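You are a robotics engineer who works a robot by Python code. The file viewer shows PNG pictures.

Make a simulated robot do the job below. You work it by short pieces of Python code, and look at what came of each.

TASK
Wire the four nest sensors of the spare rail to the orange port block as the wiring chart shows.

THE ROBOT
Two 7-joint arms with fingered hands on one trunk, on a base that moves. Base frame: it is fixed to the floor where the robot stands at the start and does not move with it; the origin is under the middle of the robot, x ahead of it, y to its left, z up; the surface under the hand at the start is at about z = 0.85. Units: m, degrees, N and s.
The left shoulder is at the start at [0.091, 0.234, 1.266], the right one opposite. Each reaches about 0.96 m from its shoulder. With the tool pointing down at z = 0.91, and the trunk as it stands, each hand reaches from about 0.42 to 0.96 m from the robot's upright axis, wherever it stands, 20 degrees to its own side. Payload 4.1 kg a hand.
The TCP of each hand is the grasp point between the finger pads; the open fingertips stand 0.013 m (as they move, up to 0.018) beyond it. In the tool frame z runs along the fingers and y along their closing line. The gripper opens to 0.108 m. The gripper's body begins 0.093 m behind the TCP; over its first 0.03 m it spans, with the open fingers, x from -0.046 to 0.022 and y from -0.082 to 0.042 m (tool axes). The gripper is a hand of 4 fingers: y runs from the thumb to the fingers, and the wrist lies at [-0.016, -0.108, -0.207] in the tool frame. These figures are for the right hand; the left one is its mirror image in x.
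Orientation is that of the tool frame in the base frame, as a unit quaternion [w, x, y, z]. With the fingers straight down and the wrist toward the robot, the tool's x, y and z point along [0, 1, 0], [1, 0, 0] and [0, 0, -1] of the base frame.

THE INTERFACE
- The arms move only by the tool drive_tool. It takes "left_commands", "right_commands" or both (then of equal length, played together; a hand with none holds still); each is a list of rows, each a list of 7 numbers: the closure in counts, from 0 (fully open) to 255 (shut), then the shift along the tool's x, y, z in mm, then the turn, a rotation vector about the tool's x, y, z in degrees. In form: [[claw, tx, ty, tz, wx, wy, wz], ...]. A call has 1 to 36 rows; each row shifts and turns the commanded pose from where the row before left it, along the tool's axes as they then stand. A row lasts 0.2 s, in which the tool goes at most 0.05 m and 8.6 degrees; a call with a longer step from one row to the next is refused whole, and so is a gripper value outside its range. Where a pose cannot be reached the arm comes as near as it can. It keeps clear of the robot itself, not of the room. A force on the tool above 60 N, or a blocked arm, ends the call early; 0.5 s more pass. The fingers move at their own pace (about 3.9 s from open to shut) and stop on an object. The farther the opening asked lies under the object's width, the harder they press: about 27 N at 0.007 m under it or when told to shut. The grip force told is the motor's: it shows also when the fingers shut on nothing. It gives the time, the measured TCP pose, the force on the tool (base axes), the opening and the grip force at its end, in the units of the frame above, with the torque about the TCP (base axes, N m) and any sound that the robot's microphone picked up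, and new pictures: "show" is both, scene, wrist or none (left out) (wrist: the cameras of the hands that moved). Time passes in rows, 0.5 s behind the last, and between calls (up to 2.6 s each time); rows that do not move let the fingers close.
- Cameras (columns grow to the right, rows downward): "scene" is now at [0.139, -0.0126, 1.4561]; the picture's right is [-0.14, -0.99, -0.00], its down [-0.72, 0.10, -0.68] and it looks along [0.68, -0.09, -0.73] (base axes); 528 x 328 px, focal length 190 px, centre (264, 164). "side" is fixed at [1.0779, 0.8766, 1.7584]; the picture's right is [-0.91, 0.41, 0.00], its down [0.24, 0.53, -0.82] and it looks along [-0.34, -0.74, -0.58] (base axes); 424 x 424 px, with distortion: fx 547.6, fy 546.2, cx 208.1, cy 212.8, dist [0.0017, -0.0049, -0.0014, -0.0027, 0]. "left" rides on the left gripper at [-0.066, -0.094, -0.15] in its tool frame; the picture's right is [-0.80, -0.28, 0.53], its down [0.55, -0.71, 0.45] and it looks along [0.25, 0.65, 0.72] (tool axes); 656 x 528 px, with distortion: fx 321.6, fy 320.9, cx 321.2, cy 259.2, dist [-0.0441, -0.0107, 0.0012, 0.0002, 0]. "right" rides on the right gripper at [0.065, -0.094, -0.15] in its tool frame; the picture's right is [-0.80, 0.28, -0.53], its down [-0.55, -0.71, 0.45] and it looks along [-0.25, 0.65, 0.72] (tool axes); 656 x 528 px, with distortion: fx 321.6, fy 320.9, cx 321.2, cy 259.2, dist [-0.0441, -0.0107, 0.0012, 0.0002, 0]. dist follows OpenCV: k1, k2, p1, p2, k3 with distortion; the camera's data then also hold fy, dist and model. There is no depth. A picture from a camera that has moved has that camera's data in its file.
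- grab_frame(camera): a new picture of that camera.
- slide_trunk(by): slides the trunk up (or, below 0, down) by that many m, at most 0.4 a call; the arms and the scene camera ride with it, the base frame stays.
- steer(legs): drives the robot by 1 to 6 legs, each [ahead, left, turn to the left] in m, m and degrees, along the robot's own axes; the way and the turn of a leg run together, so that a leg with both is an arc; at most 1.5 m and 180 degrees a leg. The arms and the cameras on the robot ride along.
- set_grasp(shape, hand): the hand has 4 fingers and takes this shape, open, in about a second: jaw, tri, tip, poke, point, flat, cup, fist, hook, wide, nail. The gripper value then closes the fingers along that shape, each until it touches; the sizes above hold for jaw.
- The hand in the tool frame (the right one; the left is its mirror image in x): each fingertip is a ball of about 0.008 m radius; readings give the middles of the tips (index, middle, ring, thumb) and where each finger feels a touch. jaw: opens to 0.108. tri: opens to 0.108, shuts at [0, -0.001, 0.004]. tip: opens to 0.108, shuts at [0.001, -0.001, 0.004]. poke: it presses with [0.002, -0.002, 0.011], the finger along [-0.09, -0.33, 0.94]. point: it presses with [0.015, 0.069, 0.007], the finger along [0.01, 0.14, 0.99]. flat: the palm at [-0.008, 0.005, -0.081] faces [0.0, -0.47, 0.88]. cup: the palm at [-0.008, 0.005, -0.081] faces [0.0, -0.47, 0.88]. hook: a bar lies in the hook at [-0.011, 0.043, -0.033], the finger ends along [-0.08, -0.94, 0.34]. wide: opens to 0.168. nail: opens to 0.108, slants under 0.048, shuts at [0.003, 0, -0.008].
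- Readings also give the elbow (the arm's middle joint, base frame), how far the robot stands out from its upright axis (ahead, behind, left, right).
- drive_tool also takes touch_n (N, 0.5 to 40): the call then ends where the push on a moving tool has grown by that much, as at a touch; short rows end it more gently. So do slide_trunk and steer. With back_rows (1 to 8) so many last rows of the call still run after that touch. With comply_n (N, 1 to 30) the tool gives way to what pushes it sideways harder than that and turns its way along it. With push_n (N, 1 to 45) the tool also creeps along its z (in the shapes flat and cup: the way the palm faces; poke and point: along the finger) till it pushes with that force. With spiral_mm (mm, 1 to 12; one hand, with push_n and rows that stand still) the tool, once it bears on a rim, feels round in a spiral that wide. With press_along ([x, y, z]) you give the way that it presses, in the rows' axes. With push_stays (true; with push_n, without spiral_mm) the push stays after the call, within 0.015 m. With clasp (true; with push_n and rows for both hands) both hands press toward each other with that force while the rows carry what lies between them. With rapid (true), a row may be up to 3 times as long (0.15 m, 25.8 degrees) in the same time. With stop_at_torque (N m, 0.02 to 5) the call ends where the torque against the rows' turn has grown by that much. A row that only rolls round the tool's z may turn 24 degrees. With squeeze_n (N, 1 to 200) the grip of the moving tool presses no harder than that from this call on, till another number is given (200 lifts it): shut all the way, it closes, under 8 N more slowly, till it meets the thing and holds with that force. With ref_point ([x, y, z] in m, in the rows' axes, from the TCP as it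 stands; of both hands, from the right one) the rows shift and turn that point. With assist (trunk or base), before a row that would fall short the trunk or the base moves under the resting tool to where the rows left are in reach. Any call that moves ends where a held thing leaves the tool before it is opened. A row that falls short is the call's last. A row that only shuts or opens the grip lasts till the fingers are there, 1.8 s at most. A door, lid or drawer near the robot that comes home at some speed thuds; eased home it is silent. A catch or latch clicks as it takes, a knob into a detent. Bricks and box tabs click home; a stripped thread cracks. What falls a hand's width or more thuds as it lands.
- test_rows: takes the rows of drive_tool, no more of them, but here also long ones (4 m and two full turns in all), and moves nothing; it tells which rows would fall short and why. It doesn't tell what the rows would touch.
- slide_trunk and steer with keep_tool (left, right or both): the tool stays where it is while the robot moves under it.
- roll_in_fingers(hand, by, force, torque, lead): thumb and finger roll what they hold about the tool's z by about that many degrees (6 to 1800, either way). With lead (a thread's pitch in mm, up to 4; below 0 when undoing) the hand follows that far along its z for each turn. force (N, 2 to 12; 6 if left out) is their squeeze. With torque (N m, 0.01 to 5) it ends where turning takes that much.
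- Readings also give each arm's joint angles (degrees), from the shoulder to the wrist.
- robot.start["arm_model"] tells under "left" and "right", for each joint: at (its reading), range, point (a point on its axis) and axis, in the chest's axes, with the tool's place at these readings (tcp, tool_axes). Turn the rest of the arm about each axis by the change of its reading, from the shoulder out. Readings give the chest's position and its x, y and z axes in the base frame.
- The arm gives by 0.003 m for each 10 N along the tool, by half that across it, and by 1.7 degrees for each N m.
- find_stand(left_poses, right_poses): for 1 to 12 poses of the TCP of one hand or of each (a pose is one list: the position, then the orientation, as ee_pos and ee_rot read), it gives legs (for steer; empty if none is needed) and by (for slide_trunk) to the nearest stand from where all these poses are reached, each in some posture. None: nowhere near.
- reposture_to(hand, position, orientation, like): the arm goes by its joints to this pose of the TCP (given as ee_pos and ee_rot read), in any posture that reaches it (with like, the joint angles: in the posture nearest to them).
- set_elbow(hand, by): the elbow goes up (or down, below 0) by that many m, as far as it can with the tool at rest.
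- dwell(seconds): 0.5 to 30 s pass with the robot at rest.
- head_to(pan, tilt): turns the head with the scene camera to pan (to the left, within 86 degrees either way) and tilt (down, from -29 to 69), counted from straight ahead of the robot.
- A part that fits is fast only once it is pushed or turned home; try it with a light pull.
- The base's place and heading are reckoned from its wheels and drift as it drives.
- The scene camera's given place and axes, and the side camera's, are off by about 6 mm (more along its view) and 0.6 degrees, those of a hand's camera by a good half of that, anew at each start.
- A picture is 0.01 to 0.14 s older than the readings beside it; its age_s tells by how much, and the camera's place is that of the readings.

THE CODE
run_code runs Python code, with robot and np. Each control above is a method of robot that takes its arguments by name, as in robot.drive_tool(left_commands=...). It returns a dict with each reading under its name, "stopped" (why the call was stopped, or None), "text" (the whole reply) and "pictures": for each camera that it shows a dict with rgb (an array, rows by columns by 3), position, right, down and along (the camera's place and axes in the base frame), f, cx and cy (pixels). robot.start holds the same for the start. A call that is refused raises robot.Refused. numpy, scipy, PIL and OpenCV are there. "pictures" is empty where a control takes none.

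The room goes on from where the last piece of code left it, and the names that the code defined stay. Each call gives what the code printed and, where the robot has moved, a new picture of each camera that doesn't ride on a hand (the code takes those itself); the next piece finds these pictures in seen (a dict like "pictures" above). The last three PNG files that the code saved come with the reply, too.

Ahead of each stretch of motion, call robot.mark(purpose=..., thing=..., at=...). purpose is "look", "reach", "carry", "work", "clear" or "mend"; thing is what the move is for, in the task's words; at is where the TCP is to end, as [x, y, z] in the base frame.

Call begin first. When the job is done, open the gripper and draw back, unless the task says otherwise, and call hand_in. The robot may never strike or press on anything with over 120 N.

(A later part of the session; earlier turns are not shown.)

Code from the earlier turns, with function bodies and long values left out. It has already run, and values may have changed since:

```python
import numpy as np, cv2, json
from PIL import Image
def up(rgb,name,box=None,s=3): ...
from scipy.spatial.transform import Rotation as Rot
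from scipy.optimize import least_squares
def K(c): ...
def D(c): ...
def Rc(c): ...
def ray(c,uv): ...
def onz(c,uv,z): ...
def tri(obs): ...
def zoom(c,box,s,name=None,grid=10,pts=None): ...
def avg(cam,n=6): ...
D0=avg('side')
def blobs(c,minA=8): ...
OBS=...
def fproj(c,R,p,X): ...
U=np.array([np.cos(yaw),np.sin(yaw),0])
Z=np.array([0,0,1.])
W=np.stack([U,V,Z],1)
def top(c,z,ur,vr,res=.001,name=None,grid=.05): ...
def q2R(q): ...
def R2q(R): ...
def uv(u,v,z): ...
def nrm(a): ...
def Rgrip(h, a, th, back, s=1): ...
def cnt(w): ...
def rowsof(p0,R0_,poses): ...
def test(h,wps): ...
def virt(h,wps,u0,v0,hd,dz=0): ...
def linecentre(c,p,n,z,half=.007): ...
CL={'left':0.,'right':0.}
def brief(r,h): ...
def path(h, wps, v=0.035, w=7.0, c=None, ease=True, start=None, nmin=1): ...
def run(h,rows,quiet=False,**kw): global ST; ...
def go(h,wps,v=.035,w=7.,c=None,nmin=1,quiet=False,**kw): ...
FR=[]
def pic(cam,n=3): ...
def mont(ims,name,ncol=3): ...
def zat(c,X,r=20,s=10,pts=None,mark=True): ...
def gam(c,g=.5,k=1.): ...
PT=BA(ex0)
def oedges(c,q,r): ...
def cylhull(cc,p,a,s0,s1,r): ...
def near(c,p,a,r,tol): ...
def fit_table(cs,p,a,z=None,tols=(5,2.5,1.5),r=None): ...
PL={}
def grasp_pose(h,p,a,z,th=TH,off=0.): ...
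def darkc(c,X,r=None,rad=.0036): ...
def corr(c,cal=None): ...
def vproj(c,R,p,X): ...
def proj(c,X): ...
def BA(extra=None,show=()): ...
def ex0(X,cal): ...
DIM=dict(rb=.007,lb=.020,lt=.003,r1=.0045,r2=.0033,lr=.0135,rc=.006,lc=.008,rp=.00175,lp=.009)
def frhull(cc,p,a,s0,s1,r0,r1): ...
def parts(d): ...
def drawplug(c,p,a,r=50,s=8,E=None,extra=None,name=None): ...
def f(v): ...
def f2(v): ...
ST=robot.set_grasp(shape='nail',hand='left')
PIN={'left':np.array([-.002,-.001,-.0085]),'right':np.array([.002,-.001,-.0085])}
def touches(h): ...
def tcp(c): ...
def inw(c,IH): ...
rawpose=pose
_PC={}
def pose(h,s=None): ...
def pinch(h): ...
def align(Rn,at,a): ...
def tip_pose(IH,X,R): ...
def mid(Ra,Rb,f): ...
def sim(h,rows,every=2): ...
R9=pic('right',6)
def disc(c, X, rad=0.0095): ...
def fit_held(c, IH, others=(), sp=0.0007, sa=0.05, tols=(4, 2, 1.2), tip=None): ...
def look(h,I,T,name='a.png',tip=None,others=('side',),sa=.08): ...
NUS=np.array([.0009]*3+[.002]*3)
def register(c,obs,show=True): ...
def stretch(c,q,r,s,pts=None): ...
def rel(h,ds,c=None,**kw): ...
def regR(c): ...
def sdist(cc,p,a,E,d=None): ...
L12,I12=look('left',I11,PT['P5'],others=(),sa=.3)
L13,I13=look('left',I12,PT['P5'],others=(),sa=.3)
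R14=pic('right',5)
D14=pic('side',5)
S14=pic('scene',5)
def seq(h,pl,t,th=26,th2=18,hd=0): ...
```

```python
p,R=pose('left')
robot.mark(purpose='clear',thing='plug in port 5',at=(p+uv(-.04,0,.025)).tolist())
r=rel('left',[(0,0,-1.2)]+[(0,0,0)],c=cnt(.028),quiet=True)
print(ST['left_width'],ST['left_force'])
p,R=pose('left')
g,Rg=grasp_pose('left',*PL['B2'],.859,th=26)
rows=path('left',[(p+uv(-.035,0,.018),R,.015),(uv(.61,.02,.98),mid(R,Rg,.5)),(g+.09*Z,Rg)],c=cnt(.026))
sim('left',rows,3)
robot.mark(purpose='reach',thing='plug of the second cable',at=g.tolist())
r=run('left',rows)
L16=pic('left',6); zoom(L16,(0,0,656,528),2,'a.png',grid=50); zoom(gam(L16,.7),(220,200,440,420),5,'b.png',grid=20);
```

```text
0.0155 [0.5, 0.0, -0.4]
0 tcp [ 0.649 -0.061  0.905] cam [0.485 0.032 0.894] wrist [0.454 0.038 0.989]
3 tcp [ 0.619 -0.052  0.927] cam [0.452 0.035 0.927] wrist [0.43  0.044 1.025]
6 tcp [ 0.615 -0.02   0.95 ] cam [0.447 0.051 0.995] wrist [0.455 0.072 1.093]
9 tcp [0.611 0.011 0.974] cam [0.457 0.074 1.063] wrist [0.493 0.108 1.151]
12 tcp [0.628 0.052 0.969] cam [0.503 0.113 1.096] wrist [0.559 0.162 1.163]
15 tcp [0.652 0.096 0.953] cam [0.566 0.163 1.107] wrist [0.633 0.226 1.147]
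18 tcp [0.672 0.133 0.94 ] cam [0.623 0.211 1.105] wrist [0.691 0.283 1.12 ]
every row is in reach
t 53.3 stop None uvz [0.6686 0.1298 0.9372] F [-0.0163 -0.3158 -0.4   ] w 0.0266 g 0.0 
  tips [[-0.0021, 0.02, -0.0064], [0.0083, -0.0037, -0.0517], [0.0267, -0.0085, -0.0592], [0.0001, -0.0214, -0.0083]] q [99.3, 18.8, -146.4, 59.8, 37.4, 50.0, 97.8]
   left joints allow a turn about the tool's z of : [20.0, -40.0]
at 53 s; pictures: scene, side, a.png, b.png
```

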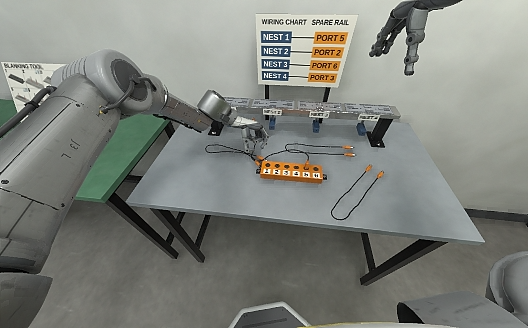

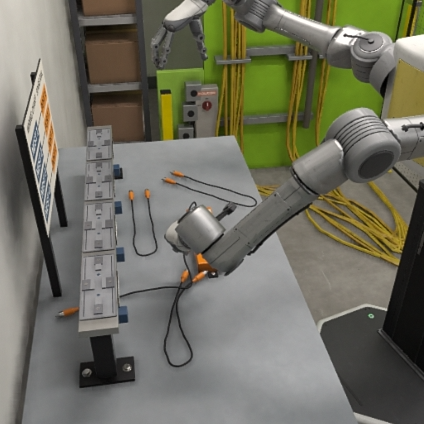

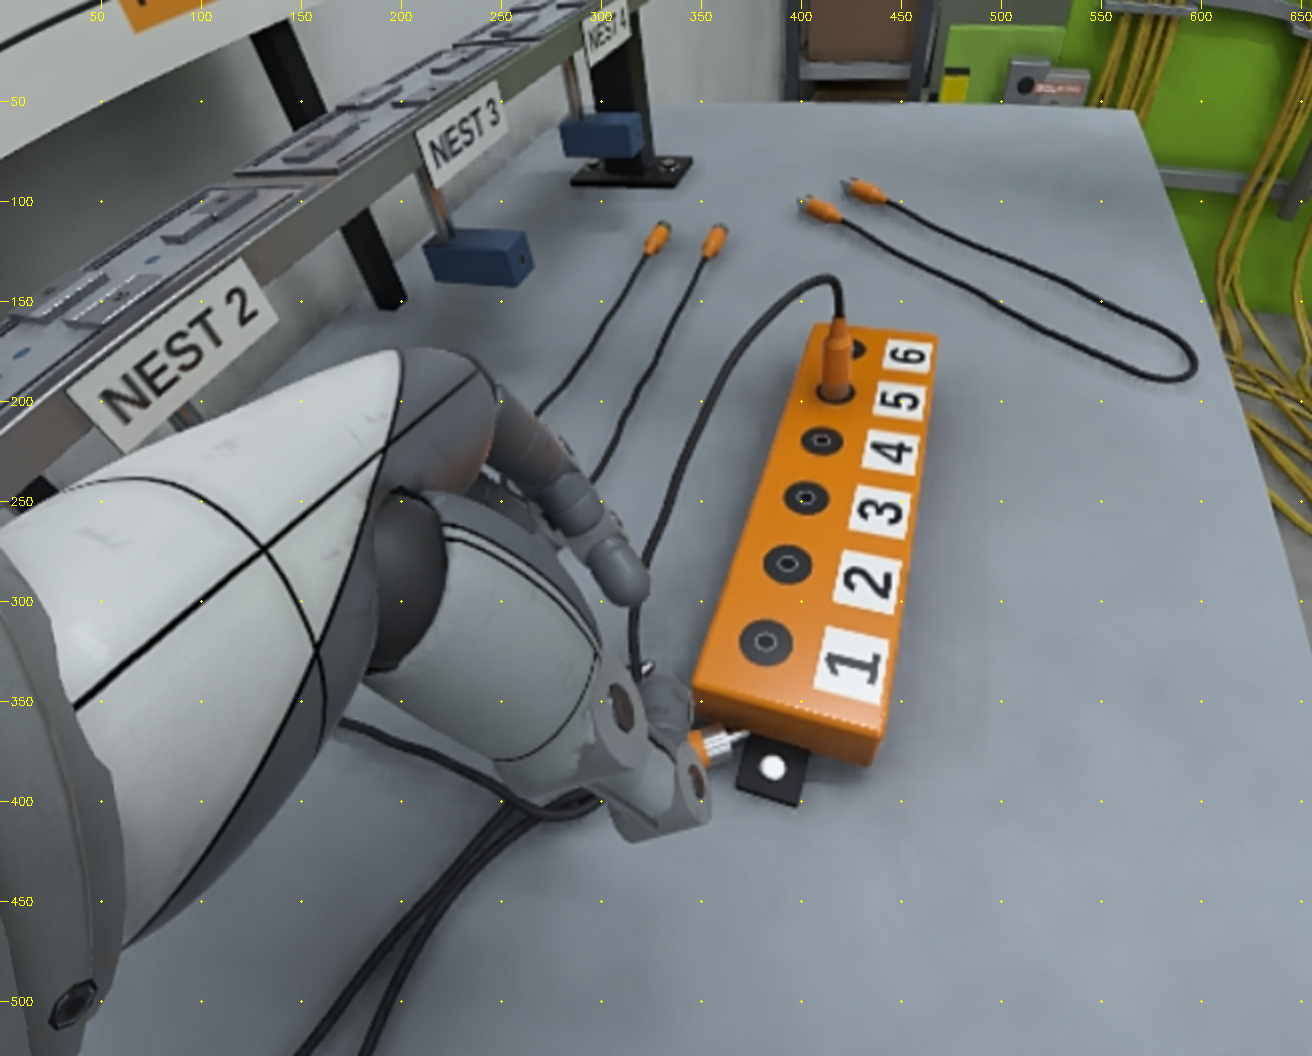

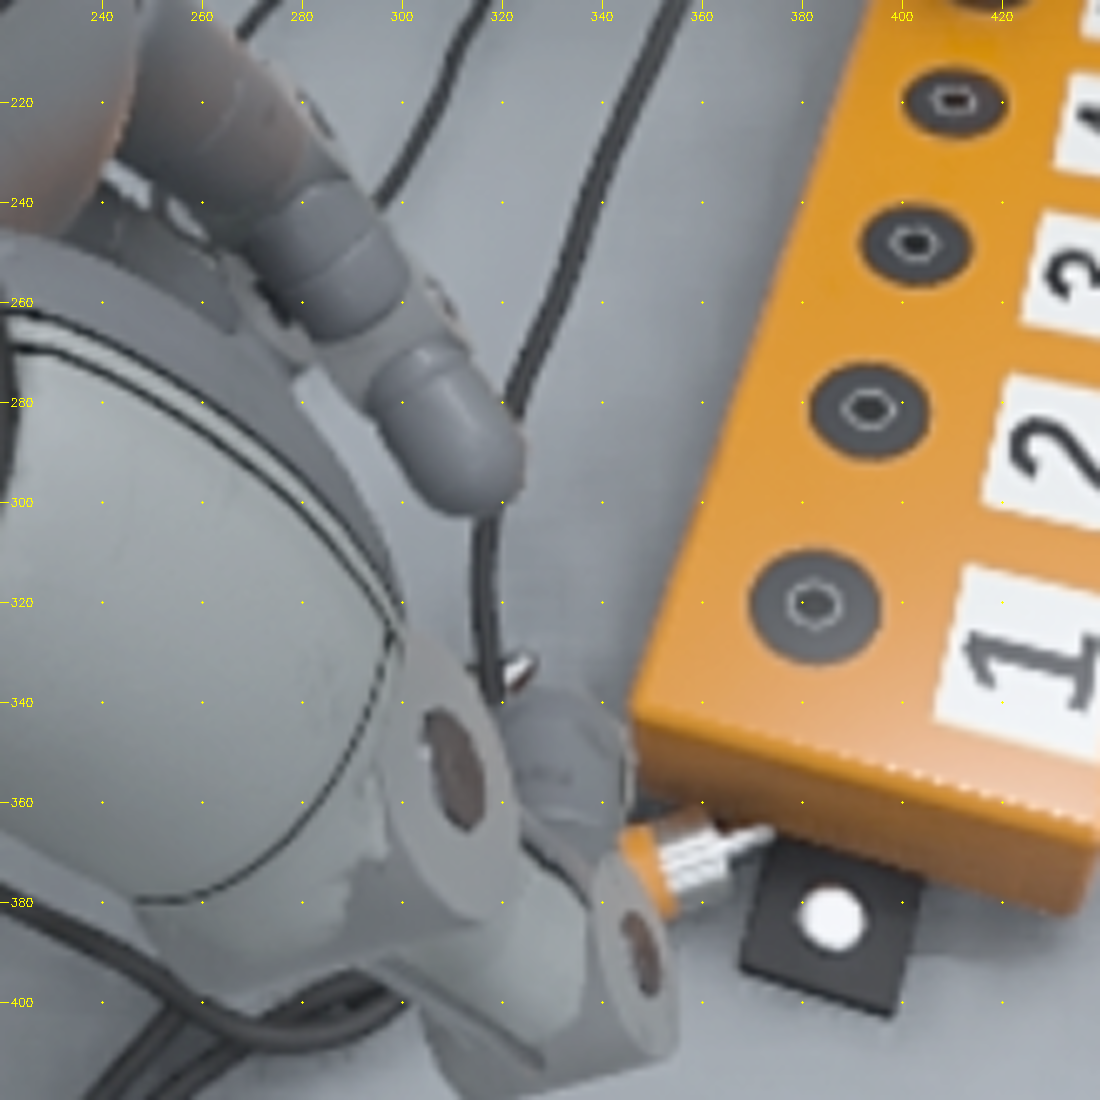

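```python
L16=pic('left',8); R16=pic('right',8); D16=pic('side',8); D16['nu']=D0['nu']
for n in ('P1','P2','P3','P4'): OBS[n].append((L16,disc(L16,PT[n]),.25))
OBS['N3'].append((L16,darkc(L16,PT['N3']),.6))
for n in ('d2b',): OBS[n].append((L16,darkc(L16,PT[n],r=5),.4))
BA(ex0,('N1','N2','N3','P1','P2','P5','d2b')); print(L16['nu']*1e3)
regR(R14)
X=uv(.70,.15,.86)
mont([zat(gam(L16,.7,1.5),X,55,6,mark=False),zat(gam(R14,.7,1.5),X,33,10,mark=False),zat(gam(D16,.7,1.3),X,22,15,mark=False),zat(gam(R9,.7,1.5),X,33,10,mark=False)],'a.png',2)
AM=robot.start['arm_model']
def fk(h,q,chest=None):
    m=AM[h]; T=np.eye(4); pts=[]
    for i in range(7):
        R=cv2.Rodrigues(nrm(m['axis'][i])*np.radians(q[i]-m['at'][i]))[0]; p=np.array(m['point'][i]); M=np.eye(4); M[:3,:3]=R; M[:3,3]=p-R@p
        pts.append(T[:3,:3]@p+T[:3,3]); T=T@M
    cp,cR=chest or (np.array(ST['chest position']),np.array(ST['chest axes']).T)
    return cp+cR@(T[:3,:3]@m['tcp']+T[:3,3]),cR@T[:3,:3]@np.array(m['tool_axes']).T,np.array(pts)@cR.T+cp
p,R,pts=fk('left',ST['left_joint angles']); print(p,pose('left')[0],pts[3],ST['left_elbow'],np.degrees(Rot.from_matrix(R.T@pose('left')[1]).magnitude()))
def ik(h,p,R,q0,chest=None,ez=None):
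    rg=np.array(AM[h]['range'])
    def f(q):
        a,B,pts=fk(h,q,chest); return np.concatenate([(a-p)*1e3,cv2.Rodrigues(B.T@R)[0].ravel()*200,(q-q0)*.003,[0 if ez is None else (pts[3][2]-ez)*30]])
    s=least_squares(f,np.clip(q0,rg[:,0]+.5,rg[:,1]-.5),bounds=(rg[:,0],rg[:,1]),max_nfev=60); return s.x,np.linalg.norm(s.fun[:6]),fk(h,s.x,chest)[2][3]
```

```text
cost 27.9
left [-0.4 -1.   1.5] [-0.02 -0.18  0.01] [0.8 0.8 1. ]
right [ 1.  -1.3 -2.5] [-0.02  0.04 -0.17] [1.7 1.6 1.8]
N1 [0.8435 0.2937 0.9201] [1.2 0.9 1. ] [(0.4, -0.0), (0.3, -0.4), (-0.6, 0.3), (0.1, -0.0), (0.0, -0.0)]
N2 [0.8434 0.0946 0.9201] [1.1 1.  1. ] [(-0.1, 0.3), (-0.4, 0.2), (-0.4, 0.6), (0.1, 0.1)]
N3 [ 0.8433 -0.1044  0.9201] [1.1 1.4 1. ] [(0.7, -0.3), (-0.0, 0.3), (-0.1, 0.5), (-0.1, 0.3)]
d2b [0.8941 0.0643 1.0112] [1.2 1.1 0.9] [(-0.1, 0.2), (-0.0, -0.1), (-0.4, -0.2), (0.1, 0.0), (-0.1, 0.1)]
P1 [0.6464 0.089  0.882 ] [0.7 0.9 0.9] [(-0.1, 0.1), (0.1, 0.1), (-0.0, -0.1), (-0.1, -0.0), (0.0, -0.0)]
P2 [0.6465 0.051  0.882 ] [0.7 0.9 0.9] [(-0.2, -0.1), (-0.0, -0.0), (-0.0, -0.0), (0.0, -0.1), (0.0, 0.0)]
P5 [ 0.6466 -0.0629  0.8819] [0.8 1.1 0.9] [(0.0, -0.1), (0.1, 0.0), (0.0, -0.0), (-0.1, 0.0)]
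[-0.1409 -0.1336 -0.2072 -0.0063 -0.3436 -1.3288]
reg right [ 0.2  1.5 -1.4] [ 0.03 -0.12  0.03] [[-0.0, -0.0], [0.0, -0.1], [0.1, -0.0], [-0.0, 0.2], [-0.1, 0.3], [-0.1, -0.1], [-0.1, -0.1]]
[ 0.6757 -0.0514  0.9413] [ 0.6802 -0.05    0.9379] [0.475  0.2134 1.3054] [0.4748, 0.2138, 1.3076] 0.21670558733665637
at 53 s; pictures: a.png
```

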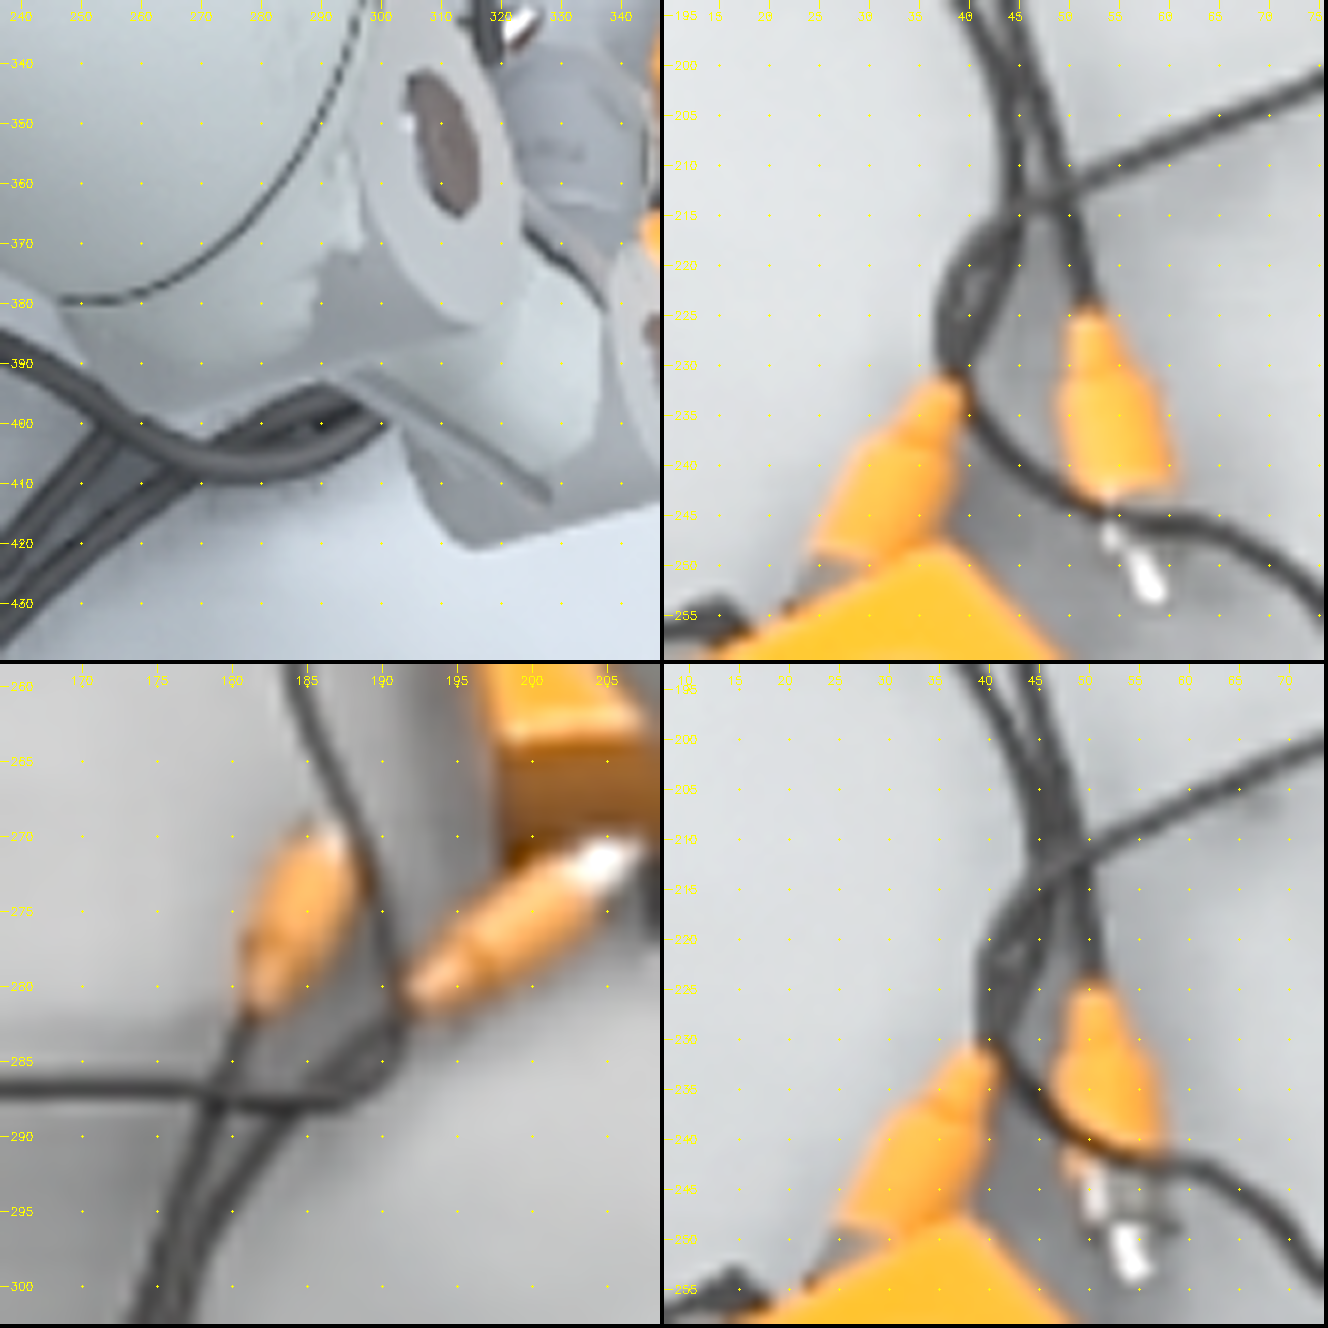

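```python
for n in ('B1','B2'):
    PL[n]=fit_table([R14,D16],*PL[n],.8578,tols=(3,2,1.2)); print(n,PL[n][0]@W,PL[n][1]@W)
CH0=(np.array(ST['chest position']),np.array(ST['chest axes']).T)
def chest_at(u0,v0,hd,dz=0):
    Rb=Rot.from_euler('z',hd,degrees=True).as_matrix(); return uv(u0,v0,dz)+Rb@CH0[0],Rb@CH0[1]
def sens(h,t,d=.012,th=20):
    Rt=Rgrip(h,U,th,Z); return PT[t]-d*U-Rt@PIN[h],Rt
def port(h,t,d=.015,th=22,hd=0):
    Rt=Rgrip(h,-Z,th,-uv(np.cos(np.radians(hd)),np.sin(np.radians(hd)),0)); return PT[t]+d*Z-Rt@PIN[h],Rt
q0=np.array([55,40,-52,85,30,-70,90.])
for st in [(.12,-.08,-15.5,0),(.12,-.16,-15.5,0)]:
  ch=chest_at(*st); print(st)
  for nm,(p,R) in dict(B1=grasp_pose('left',uv(.755,.13,0),PL['B1'][1],.859,22),N2=sens('left','N2'),N1=sens('left','N1'),N3=sens('left','N3'),C1=grasp_pose('left',*PL['C1'],.859,26),P2=port('left','P2')).items():
    for ez in (1.05,1.2,1.35):
        q,e,el=ik('left',p,R,q0,ch,ez); print('  ',nm,ez,np.round(q),round(e,1),np.round(el@W,2))
```

```text
B1 [0.7019 0.1242 0.8578] [-0.4024 -0.9155  0.    ]
B2 [0.6686 0.1319 0.8577] [-0.7881 -0.6155  0.    ]
(0.12, -0.08, -15.5, 0)
   B1 1.05 [ 31.  51. -41. 103.  63. -49.  26.] 0.0 [0.39 0.42 1.05]
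   B1 1.2 [ 60.  64. -90. 103.  60. -17.  52.] 0.0 [0.46 0.44 1.2 ]
   B1 1.35 [  72.   63. -113.   97.   19.   -1.   98.] 0.2 [0.48 0.43 1.24]
   N2 1.05 [  57.   28.  -65.   88.   31. -115.  156.] 0.1 [0.54 0.26 1.09]
   N2 1.2 [  73.   35.  -88.   92.   53. -103.  172.] 0.0 [0.57 0.27 1.19]
   N2 1.35 [  74.   35.  -89.   92.   53. -103.  172.] 0.5 [0.57 0.27 1.19]
   N1 1.05 [  41.   41.  -44.   91.   17. -106.  133.] 0.0 [0.46 0.36 1.05]
   N1 1.2 [ 65.  56. -85.  97.  45. -92. 159.] 0.0 [0.5 0.4 1.2]
   N1 1.35 [  87.   55. -117.   99.   58.  -75.  172.] 0.2 [0.53 0.36 1.3 ]
   N3 1.05 [  66.    1.  -65.   60.   28. -115.  158.] 0.2 [0.55 0.06 1.1 ]
   N3 1.2 [  79.    7.  -87.   66.   56. -106.  172.] 0.1 [0.58 0.08 1.17]
   N3 1.35 [  79.    7.  -87.   66.   57. -106.  172.] 0.5 [0.58 0.08 1.17]
   C1 1.05 [ 57.  10. -72.  73.  22. -53.  96.] 0.0 [0.53 0.14 1.05]
   C1 1.2 [  84.   14. -114.   75.   28.  -34.  138.] 0.0 [0.59 0.12 1.2 ]
   C1 1.35 [  97.    7. -137.   72.   19.  -22.  172.] 0.1 [0.59 0.06 1.26]
   P2 1.05 [ 24.  58. -71. 120. -45. -29.  19.] 0.0 [0.33 0.46 1.05]
   P2 1.2 [  67.   58. -123.  118.  -58.  -55.   59.] 0.0 [0.49 0.41 1.2 ]
   P2 1.35 [  84.   46. -147.  118.  -54.  -71.   74.] 0.1 [0.55 0.33 1.26]
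(0.12, -0.16, -15.5, 0)
   B1 1.05 [ 26.  53. -31.  98.  73. -53.  12.] 0.0 [0.37 0.36 1.05]
   B1 1.2 [ 54.  69. -79. 100.  88. -22.  20.] 0.0 [0.42 0.39 1.2 ]
   B1 1.35 [  84.   63. -118.   91.  164.  -10.  -38.] 0.1 [0.5  0.33 1.3 ]
   N2 1.05 [  48.   32.  -52.   90.   19. -114.  143.] 0.0 [0.5  0.22 1.05]
   N2 1.2 [ 71.  45. -89.  96.  50. -98. 169.] 0.0 [0.55 0.25 1.2 ]
   N2 1.35 [ 77.  45. -97.  97.  55. -94. 172.] 0.4 [0.56 0.24 1.23]
   N1 1.05 [  37.   45.  -37.   88.   16. -100.  126.] 0.0 [0.43 0.31 1.05]
   N1 1.2 [ 60.  62. -81.  94.  42. -85. 152.] 0.0 [0.47 0.35 1.2 ]
   N1 1.35 [  94.   57. -134.   96.   59.  -60.  172.] 0.0 [0.52 0.29 1.34]
   N3 1.05 [  66.   15.  -72.   77.   38. -115.  164.] 0.1 [0.56 0.08 1.11]
   N3 1.2 [  74.   19.  -84.   79.   52. -109.  172.] 0.1 [0.58 0.08 1.16]
   N3 1.35 [  74.   19.  -84.   79.   52. -108.  172.] 0.5 [0.58 0.08 1.16]
   C1 1.05 [ 54.  21. -71.  84.  23. -52.  95.] 0.0 [0.53 0.13 1.05]
   C1 1.2 [  80.   25. -111.   84.   21.  -35.  137.] 0.0 [0.59 0.12 1.2 ]
   C1 1.35 [  94.   19. -134.   81.    9.  -24.  172.] 0.1 [0.6  0.06 1.27]
   P2 1.05 [  7.  61. -50. 117. -48. -12.  19.] 0.0 [0.25 0.4  1.05]
   P2 1.2 [  53.   72. -106.  115.  -73.  -39.   67.] 0.0 [0.4 0.4 1.2]
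   P2 1.35 [  82.   59. -147.  115.  -68.  -63.   80.] 0.1 [0.5  0.32 1.28]
at 53 s; pictures: none, as the robot has not moved
```

```python
def margin(h,p,R,ch,q0=np.array([65,40,-80,85,45,-95,155.])):
    rg=np.array(AM[h]['range'])
    def f(q):
        a,B,pts=fk(h,q,ch); m=np.minimum(q-rg[:,0],rg[:,1]-q); m[3]=(q[3]-15)*.6
        return np.concatenate([(a-p)*1e3,cv2.Rodrigues(B.T@R)[0].ravel()*200,1.5*np.exp(-m/12)])
    s=least_squares(f,q0,bounds=(rg[:,0],rg[:,1]),max_nfev=50); q=s.x
    return np.minimum(q-rg[:,0],rg[:,1]-q).min()-(100 if np.linalg.norm(s.fun[:6])>1.5 else 0),q
for st in [(.12,-.12,-15.5,0),(.12,-.12,-15.5,.1),(.12,-.12,-15.5,.17),(.08,-.16,-15.5,.1),(.12,-.2,-15.5,.1),(.12,-.2,-15.5,.17),(.1,-.12,-25,.12),(.12,-.2,-5,.12)]:
    ch=chest_at(*st); o=[]
    for nm,(p,R) in dict(B1=grasp_pose('left',uv(.755,.13,0),PL['B1'][1],.859,26),N2=sens('left','N2',.04),N1=sens('left','N1'),N3=sens('left','N3',.03),C1=grasp_pose('left',*PL['C1'],.859,26),F=grasp_pose('left',uv(.82,.166,0),U,.859,30)).items():
        m,q=margin('left',p,R,ch); o.append('%s %d(e%d)'%(nm,m,q[3]))
    print(st,o)
```

```text
(0.12, -0.12, -15.5, 0) ['B1 43(e100)', 'N2 4(e99)', 'N1 19(e94)', 'N3 0(e76)', 'C1 43(e79)', 'F 12(e90)']
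(0.12, -0.12, -15.5, 0.1) ['B1 53(e86)', 'N2 8(e86)', 'N1 22(e83)', 'N3 6(e58)', 'C1 35(e63)', 'F 18(e76)']
(0.12, -0.12, -15.5, 0.17) ['B1 48(e63)', 'N2 15(e72)', 'N1 23(e71)', 'N3 15(e42)', 'C1 27(e44)', 'F 19(e61)']
(0.08, -0.16, -15.5, 0.1) ['B1 30(e66)', 'N2 14(e77)', 'N1 24(e71)', 'N3 13(e54)', 'C1 37(e57)', 'F 19(e68)']
(0.12, -0.2, -15.5, 0.1) ['B1 48(e67)', 'N2 12(e89)', 'N1 23(e79)', 'N3 5(e72)', 'C1 46(e72)', 'F 23(e76)']
(0.12, -0.2, -15.5, 0.17) ['B1 38(e57)', 'N2 20(e77)', 'N1 22(e68)', 'N3 15(e57)', 'C1 39(e56)', 'F 17(e63)']
(0.1, -0.12, -25, 0.12) ['B1 54(e76)', 'N2 8(e87)', 'N1 22(e83)', 'N3 6(e64)', 'C1 45(e65)', 'F 22(e76)']
(0.12, -0.2, -5, 0.12) ['B1 30(e55)', 'N2 20(e75)', 'N1 28(e64)', 'N3 16(e53)', 'C1 29(e55)', 'F 21(e62)']
at 53 s; pictures: none, as the robot has not moved
```

```python
robot.mark(purpose='reach',thing='plug of the second cable',at=(PL['B1'][0]).tolist())
ST=robot.steer(legs=[[.096,-.183,-15.3]],keep_tool='both'); brief(ST,'left'); print(ST['robot x, y, heading'])
if not ST['stopped']:
    ST=robot.slide_trunk(by=.15,keep_tool='both'); brief(ST,'left'); brief(ST,'right'); print(ST['trunk travel left (down, up)'])
L17=pic('left',6);R17=pic('right',6)
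ks=['P1','P2','P3','P4','P6','N1','N2','N3','N4','d1b','d2a','d2b','d3a','d3b']
mont([zoom(c,(0,0,656,528),1,grid=0,pts=proj(corr(c),np.array([PT[k] for k in ks]))) for c in (L17,R17)],'a.png')
```

```text
t 57.9 stop None uvz [0.6724 0.1225 0.9362] F [-0.3692  0.209  -0.3   ] w 0.0266 g 0.1 
  tips [[-0.0021, 0.02, -0.0064], [0.0083, -0.0037, -0.0517], [0.0267, -0.0085, -0.0592], [0.0001, -0.0214, -0.0083]] q [97.6, 70.0, -146.4, 96.8, 17.3, 38.6, 84.4]
[0.0711, -0.2008, -15.5]
t 60.7 stop None uvz [0.6719 0.1227 0.9362] F [-0.043  -0.2194 -0.1   ] w 0.0266 g 0.0 
  tips [[-0.0021, 0.02, -0.0064], [0.0083, -0.0037, -0.0517], [0.0267, -0.0085, -0.0592], [0.0001, -0.0214, -0.0083]] q [75.6, 60.1, -136.6, 83.9, 25.8, 36.7, 71.6]
t 60.7 stop None uvz [ 0.6591 -0.2106  1.2772] F [ 0.6258 -0.7605  0.    ] w 0.108 g 0.0 
  tips [[0.0093, 0.0615, 0.0045], [-0.0104, 0.0628, 0.0049], [-0.0285, 0.0623, 0.0], [-0.0071, -0.061, 0.0022]] q [75.7, 44.5, -46.2, 117.0, -118.8, 96.6, -117.0]
[-0.905, 0.035]
at 61 s; pictures: scene, side, a.png
```

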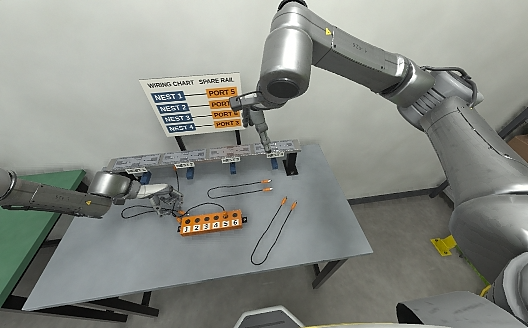

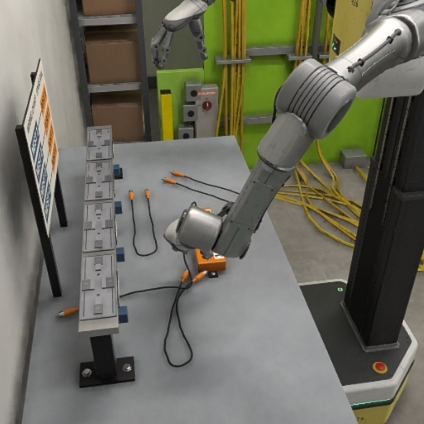

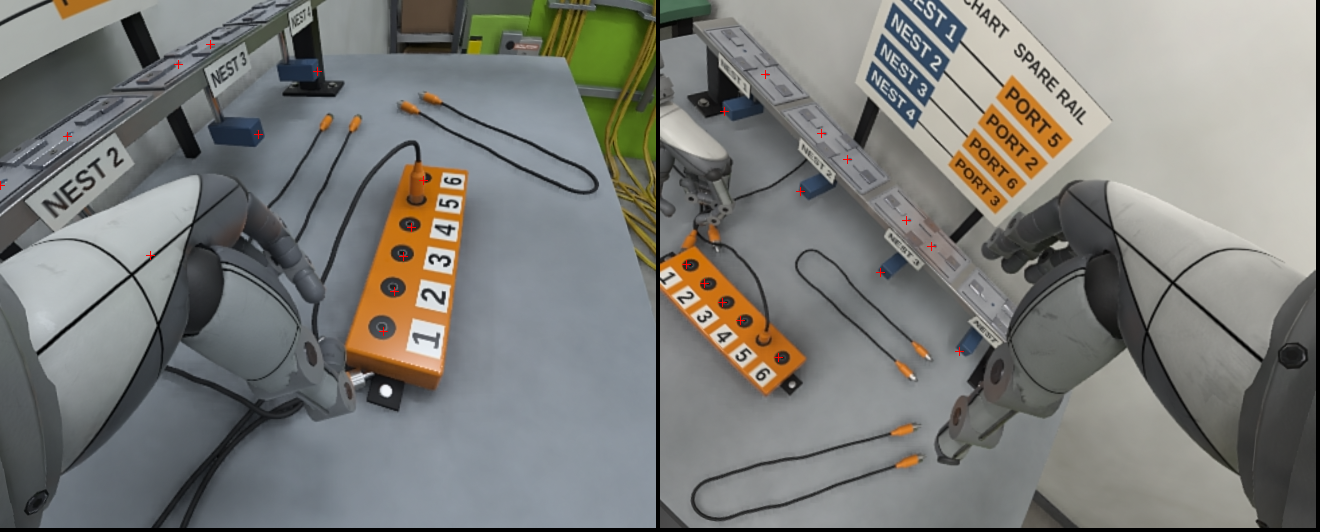

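```python
ODO=np.zeros(4); OC=uv(.7,0,0)
def odo(c,o=None):
    o=ODO if o is None else o; Q=cv2.Rodrigues(np.array([0,0,o[3]]))[0]; c2=dict(c)
    c2['position']=OC+Q@(np.array(c['position'])-OC)+o[:3]
    for k in ('right','down','along'): c2[k]=Q@np.array(c[k])
    return c2
def feats(c,ports=(),dots=(),sens=()):
    o=[]
    for n in ports:
        q=disc(c,PT[n])
        if q is not None: o.append((PT[n],q,.25))
    for n in dots: o.append((PT[n],darkc(c,PT[n],rad=.005),.4))
    for n in sens: o.append((PT[n],darkc(c,PT[n]),.4))
    return o
o=np.r_[uv(0,.0035,0),0]
for it in range(2):
    fs=[(L17,feats(odo(L17,o),('P1','P2','P3','P4'),('d2b',),('N3',))),(R17,feats(odo(R17,o),('P1','P2','P3','P4','P6'),('d2a','d2b','d3a','d3b')))]
    def f(v):
        r=[v[4:]/np.tile(NUS,2),[v[2]/.001,v[3]/.01]]
        for (c,ob),n in zip(fs,v[4:].reshape(2,6)):
            k=odo(c,v[:4]); k['nu']=n; r.append(((proj(corr(k),np.array([b[0] for b in ob]))-[b[1] for b in ob])/np.array([b[2] for b in ob])[:,None]).ravel())
        return np.concatenate(r)
    s=least_squares(f,np.r_[o,np.zeros(12)],x_scale=.001,loss='soft_l1'); o=s.x[:4]; print(o[:3]@W*1e3,np.degrees(o[3]),s.cost,np.round(s.fun,1))
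ODO=o
def pic(cam,n=3):
    c=avg(cam,n); c['cam']=cam
    if cam=='side': c['nu']=D0['nu']
    else: c=odo(c)
    c['st']={k:v for k,v in ST.items() if k!='pictures'}; FR.append(c); return c
def pose(h,s=None):
    if s is not None:
        p,R=rawpose(h,s); Q=cv2.Rodrigues(np.array([0,0,ODO[3]]))[0]; return OC+Q@(p-OC)+ODO[:3],Q@R
    k=(h,ST['t'],tuple(ODO))
    if k not in _PC:
        c=robot.grab_frame(camera=h)['pictures'][h]; c['cam']=h; _PC[k]=tcp(odo(c))
    return _PC[k]
R17=odo(R17); register(R17,feats(R17,('P1','P2','P3','P4','P6'),('d2a','d2b','d3a','d3b')))
L17=odo(L17); register(L17,feats(L17,('P1','P2','P3','P4'),('d2b',),('N3',)))
TH=27
b,a=PL['B1']; y=np.cross(Z,a)
im=top(R14,.858,(.64,.80),(.04,.22),.0002,grid=.02)
def mk(im,X,r,col,ur=.80,vr=.22,res=.0002): x=X@W; cv2.circle(im,(int((vr-x[1])/res),int((ur-x[0])/res)),int(r/res),col,1)
for k,rr in ((-.0175,.008),(-.046,.0085),(.024,.008)): mk(im,b-.002*a+k*y,rr,(0,255,0)); mk(im,b-.002*a+k*y+.055*y,rr,(255,0,0))
Image.fromarray(im).save('a.png')
```

```text
[-2.3665  3.4903 -0.4916] -0.08999195328946095 2.5007342048133303 [-0.1 -0.4 -0.1 -0.2 -0.3 -0.4 -0.7  0.2  0.5 -0.8 -0.6  0.5 -0.5 -0.2  0.2 -0.  -0.  -0.1 -0.2 -0.2  0.1  0.  -0.1 -0.2 -0.1  1.  -0.2 -0.1 -0.  -0.1  0.
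 -0.1  0.1 -0.1  0.  -0.3 -0.2  0.3  0.3  0.9 -0.1  0.5 -0.1  0.1]
[-2.3666  3.4906 -0.4913] -0.09003979568413494 2.5003386514125494 [-0.1 -0.4 -0.1 -0.2 -0.3 -0.4 -0.7  0.2  0.5 -0.8 -0.6  0.5 -0.5 -0.2  0.2 -0.  -0.  -0.1 -0.2 -0.2  0.1  0.  -0.1 -0.2 -0.1  1.  -0.2 -0.1 -0.  -0.1  0.
 -0.1  0.1 -0.1  0.  -0.3 -0.2  0.3  0.3  0.9 -0.1  0.5 -0.1  0.1]
reg right [-0.1  0.3 -0.8] [-0.09 -0.08  0.06] [[-0.1, -0.0], [-0.0, -0.0], [-0.0, -0.0], [0.0, -0.0], [0.0, -0.1], [-0.1, 0.1], [0.1, 0.3], [-0.1, 0.2], [-0.1, 0.0]]
reg left [ 0.1 -0.2  0.3] [-0.03 -0.03 -0.05] [[0.1, -0.0], [-0.0, -0.0], [-0.1, -0.1], [0.0, 0.0], [-0.1, -0.1], [-0.0, 0.4]]
at 61 s; pictures: a.png
```

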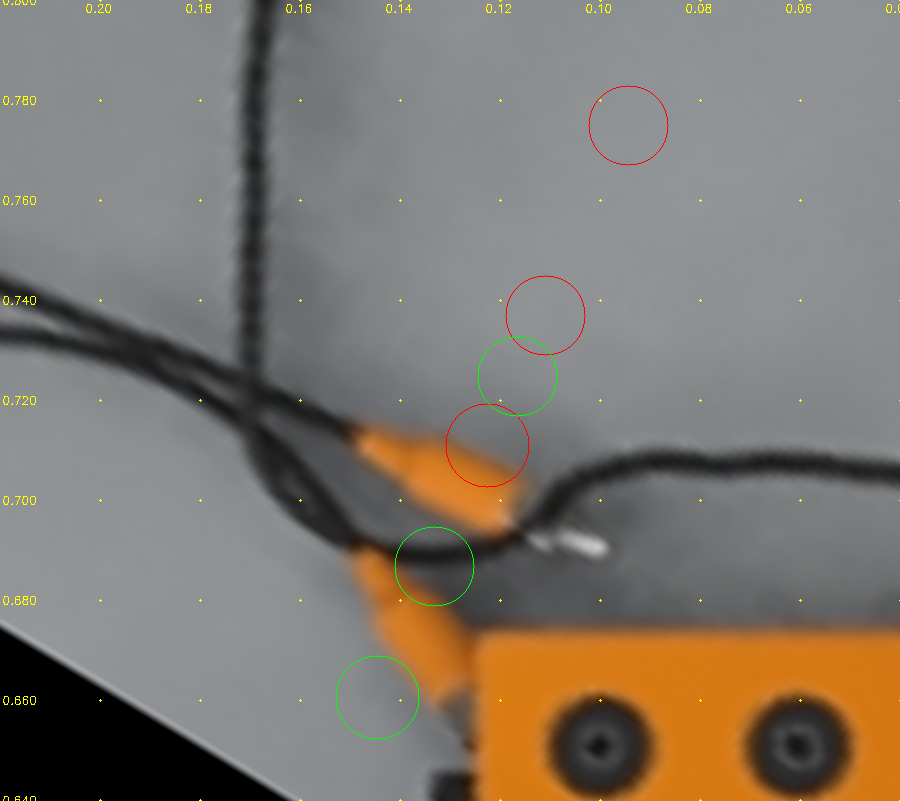

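```python
PIN={'left':np.array([-.0015,0,-.008]),'right':np.array([.0015,0,-.008])}
g,Rg=grasp_pose('left',b+.004*y,a,.868,th=TH,off=-.002)
robot.mark(purpose='reach',thing='plug of the second cable',at=g.tolist())
rows=path('left',[(g+.05*Z,Rg),(g+.02*Z,Rg,.015)],w=6); sim('left',rows,9)
r=run('left',rows); print([x@W for x in pinch('left')],(b-.002*a-.0175*y)@W)
L18=pic('left',4); drawplug(gam(L18,.8),b,a,110,5,name='a.png');
```

```text
0 tcp [0.673 0.128 0.934] cam [0.62  0.204 1.098] wrist [0.686 0.279 1.112]
7 tcp [0.705 0.122 0.88 ] cam [0.625 0.168 1.044] wrist [0.65  0.265 1.057]
every row is in reach
t 63.3 stop None uvz [0.7049 0.1191 0.8818] F [0.043  0.2194 0.2   ] w 0.0266 g 0.0 
  tips [[-0.0021, 0.02, -0.0064], [0.0083, -0.0037, -0.0517], [0.0267, -0.0085, -0.0592], [0.0001, -0.0214, -0.0083]] q [53.6, 63.1, -106.1, 88.3, 40.0, 10.0, 68.4]
   left joints allow a turn about the tool's z of : [70.0, -190.0]
[array([0.7254, 0.1136, 0.8894]), array([0.6886, 0.1327, 0.8902])] [0.6866 0.1331 0.8578]
at 63 s; pictures: scene, side, a.png
```

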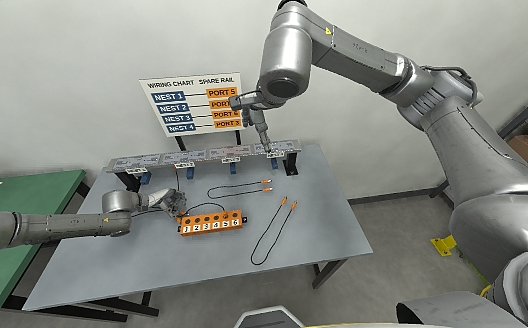

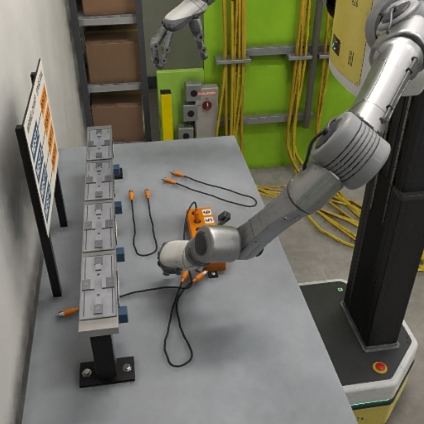

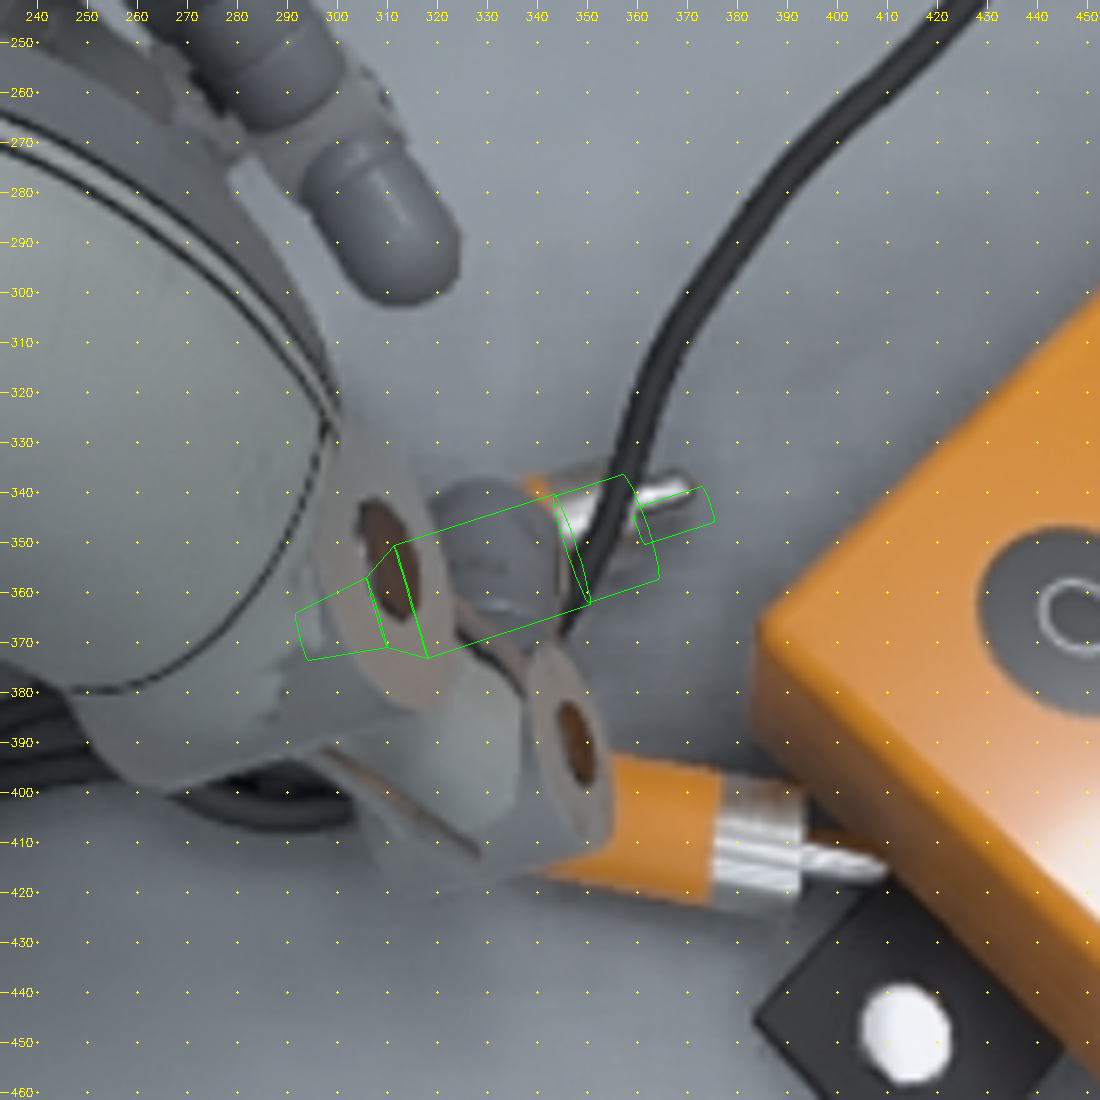

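```python
def Rz(d): return Rot.from_euler('z',d,degrees=True).as_matrix()
r=rel('left',[(0,.5,-5),(0,.5,-5),(0,.5,-4),(0,0,-3),(0,0,-2.5),(0,0,-2)],touch_n=3)
print([x@W for x in pinch('left')])
if not r['stopped']:
    p,R=pose('left')
    robot.mark(purpose='mend',thing='plug of the second cable, out from under the first cable',at=(p+uv(.052,-.010,-.004)).tolist())
    r=go('left',[(p+uv(.012,-.003,-.001),Rz(2)@R,.005),(p+uv(.052,-.010,-.004),Rz(10)@R,.008)],touch_n=5)
    print([x@W for x in pinch('left')])
L19=pic('left',5); zoom(gam(L19,.8),(180,180,560,528),3,'a.png',grid=20);
```

```text
t 64.8 stop None uvz [0.7045 0.1196 0.859 ] F [0.6479 0.2832 1.4   ] w 0.0266 g 0.1 
  tips [[-0.0021, 0.02, -0.0064], [0.0083, -0.0037, -0.0517], [0.0267, -0.0085, -0.0592], [0.0001, -0.0214, -0.0083]] q [51.7, 60.7, -105.9, 84.6, 40.3, 11.6, 67.5]
   left_touch : [None, None, None, [0.0036, -0.0337, -0.0057]]
   left joints allow a turn about the tool's z of : [60.0, -180.0]
[array([0.7237, 0.1138, 0.8673]), array([0.6869, 0.1329, 0.868 ])]
t 67.5 stop None uvz [0.7586 0.1095 0.8541] F [-0.0801  0.2891  0.    ] w 0.0268 g 0.0 
  tips [[-0.0021, 0.02, -0.0064], [0.0083, -0.0037, -0.0517], [0.0267, -0.0085, -0.0592], [0.0001, -0.0214, -0.0083]] q [47.5, 56.3, -95.1, 79.9, 43.5, 3.2, 68.5]
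   left joints allow a turn about the tool's z of : [50.0, -150.0]
[array([0.777 , 0.1073, 0.8611]), array([0.7374, 0.1199, 0.8616])]
at 68 s; pictures: scene, side, a.png
```

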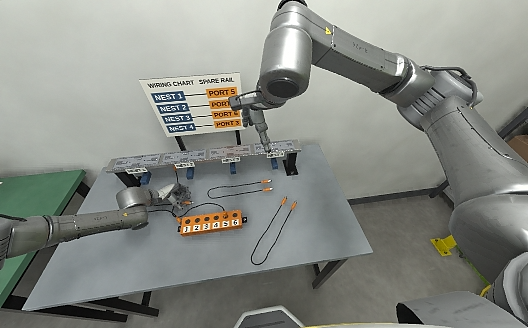

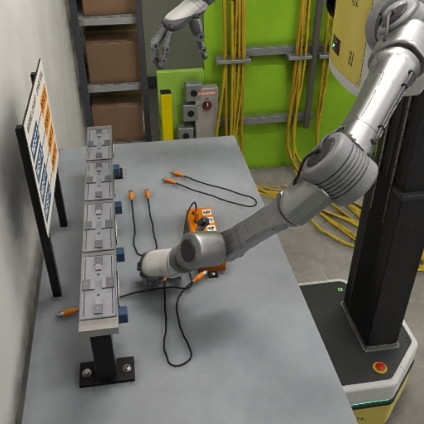

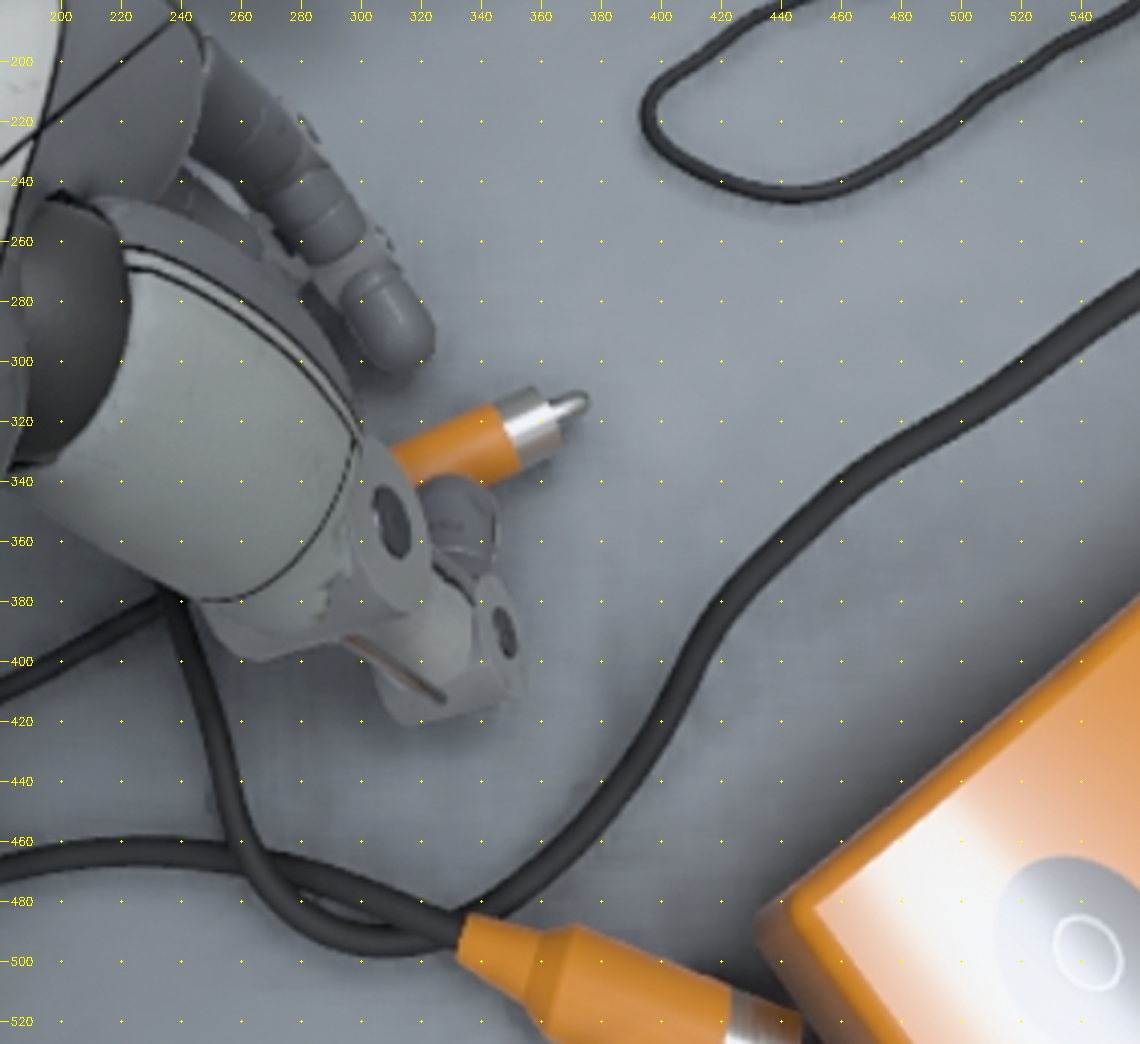

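```python
ZP=.8578
def guess(c,q_front,q_tip,z=ZP):
    cc=corr(c); f=onz(cc,q_front,z); t=onz(cc,q_tip,z); a=nrm(t-f); return f-DIM['lb']/2*a,a
PL['B1']=fit_table([L19],*guess(L19,(349.5,325.5),(375,313)),ZP,tols=(3,1.5,1)); b,a=PL['B1']; p,R=tcp(L19); print(b@W,a@W,R.T@(b-p),R.T@a)
def shut(h):
    dn=(pose(h)[1].T@-Z).tolist()
    r=run(h,[[CL[h],0,0,0,0,0,0]]*2+[[255,0,0,0,0,0,0]]*2,push_n=3,press_along=dn,squeeze_n=5); print([x@W for x in pinch(h)]); return r
g,Rg=grasp_pose('left',b,a,.861,th=TH,off=-.001); print((g-p)@W*1e3)
robot.mark(purpose='reach',thing='plug of the second cable',at=g.tolist())
r=go('left',[(g,Rg)],v=.004,quiet=True)
r=shut('left')
L20=pic('left',5); pB,aB=fit_table([L20],b,a,ZP,tols=(5,3,1.5,1)); p,R=tcp(L20); IH=(R.T@(pB-p),R.T@aB); print(IH)
drawplug(gam(L20,.8),pB,aB,60,8,name='a.png');
```

```text
[0.7515 0.1114 0.8578] [-0.0863 -0.9963  0.    ] [-0.0025 -0.0057 -0.0026] [-0.8794  0.1533  0.4506]
[-5.9498 -0.9783 -1.1484]
t 71.3 stop None uvz [0.753  0.1088 0.852 ] F [-0.642   0.4447  2.6   ] w 0.0098 g 5.2 
  tips [[-0.0032, 0.011, -0.0083], [0.0088, -0.0034, -0.0609], [0.0269, -0.0059, -0.0688], [-0.0004, -0.0145, -0.009]] q [34.0, 55.1, -74.3, 84.2, 35.2, -10.5, 70.6]
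   left_mean force : [-0.16, 0.01, 1.26]
   left_touch : [[-0.0023, 0.0058, -0.0056], None, None, [-0.0005, -0.0068, -0.0067]]
   right_mean force : [-0.09, 0.04, 0.22]
   left joints allow a turn about the tool's z of : [70.0, -150.0]
[array([0.7618, 0.11  , 0.8601]), array([0.7366, 0.115 , 0.8595])]
(array([-0.001 ,  0.0001, -0.0069]), array([-0.8914, -0.0365,  0.4518]))
at 71 s; pictures: scene, side, a.png
```

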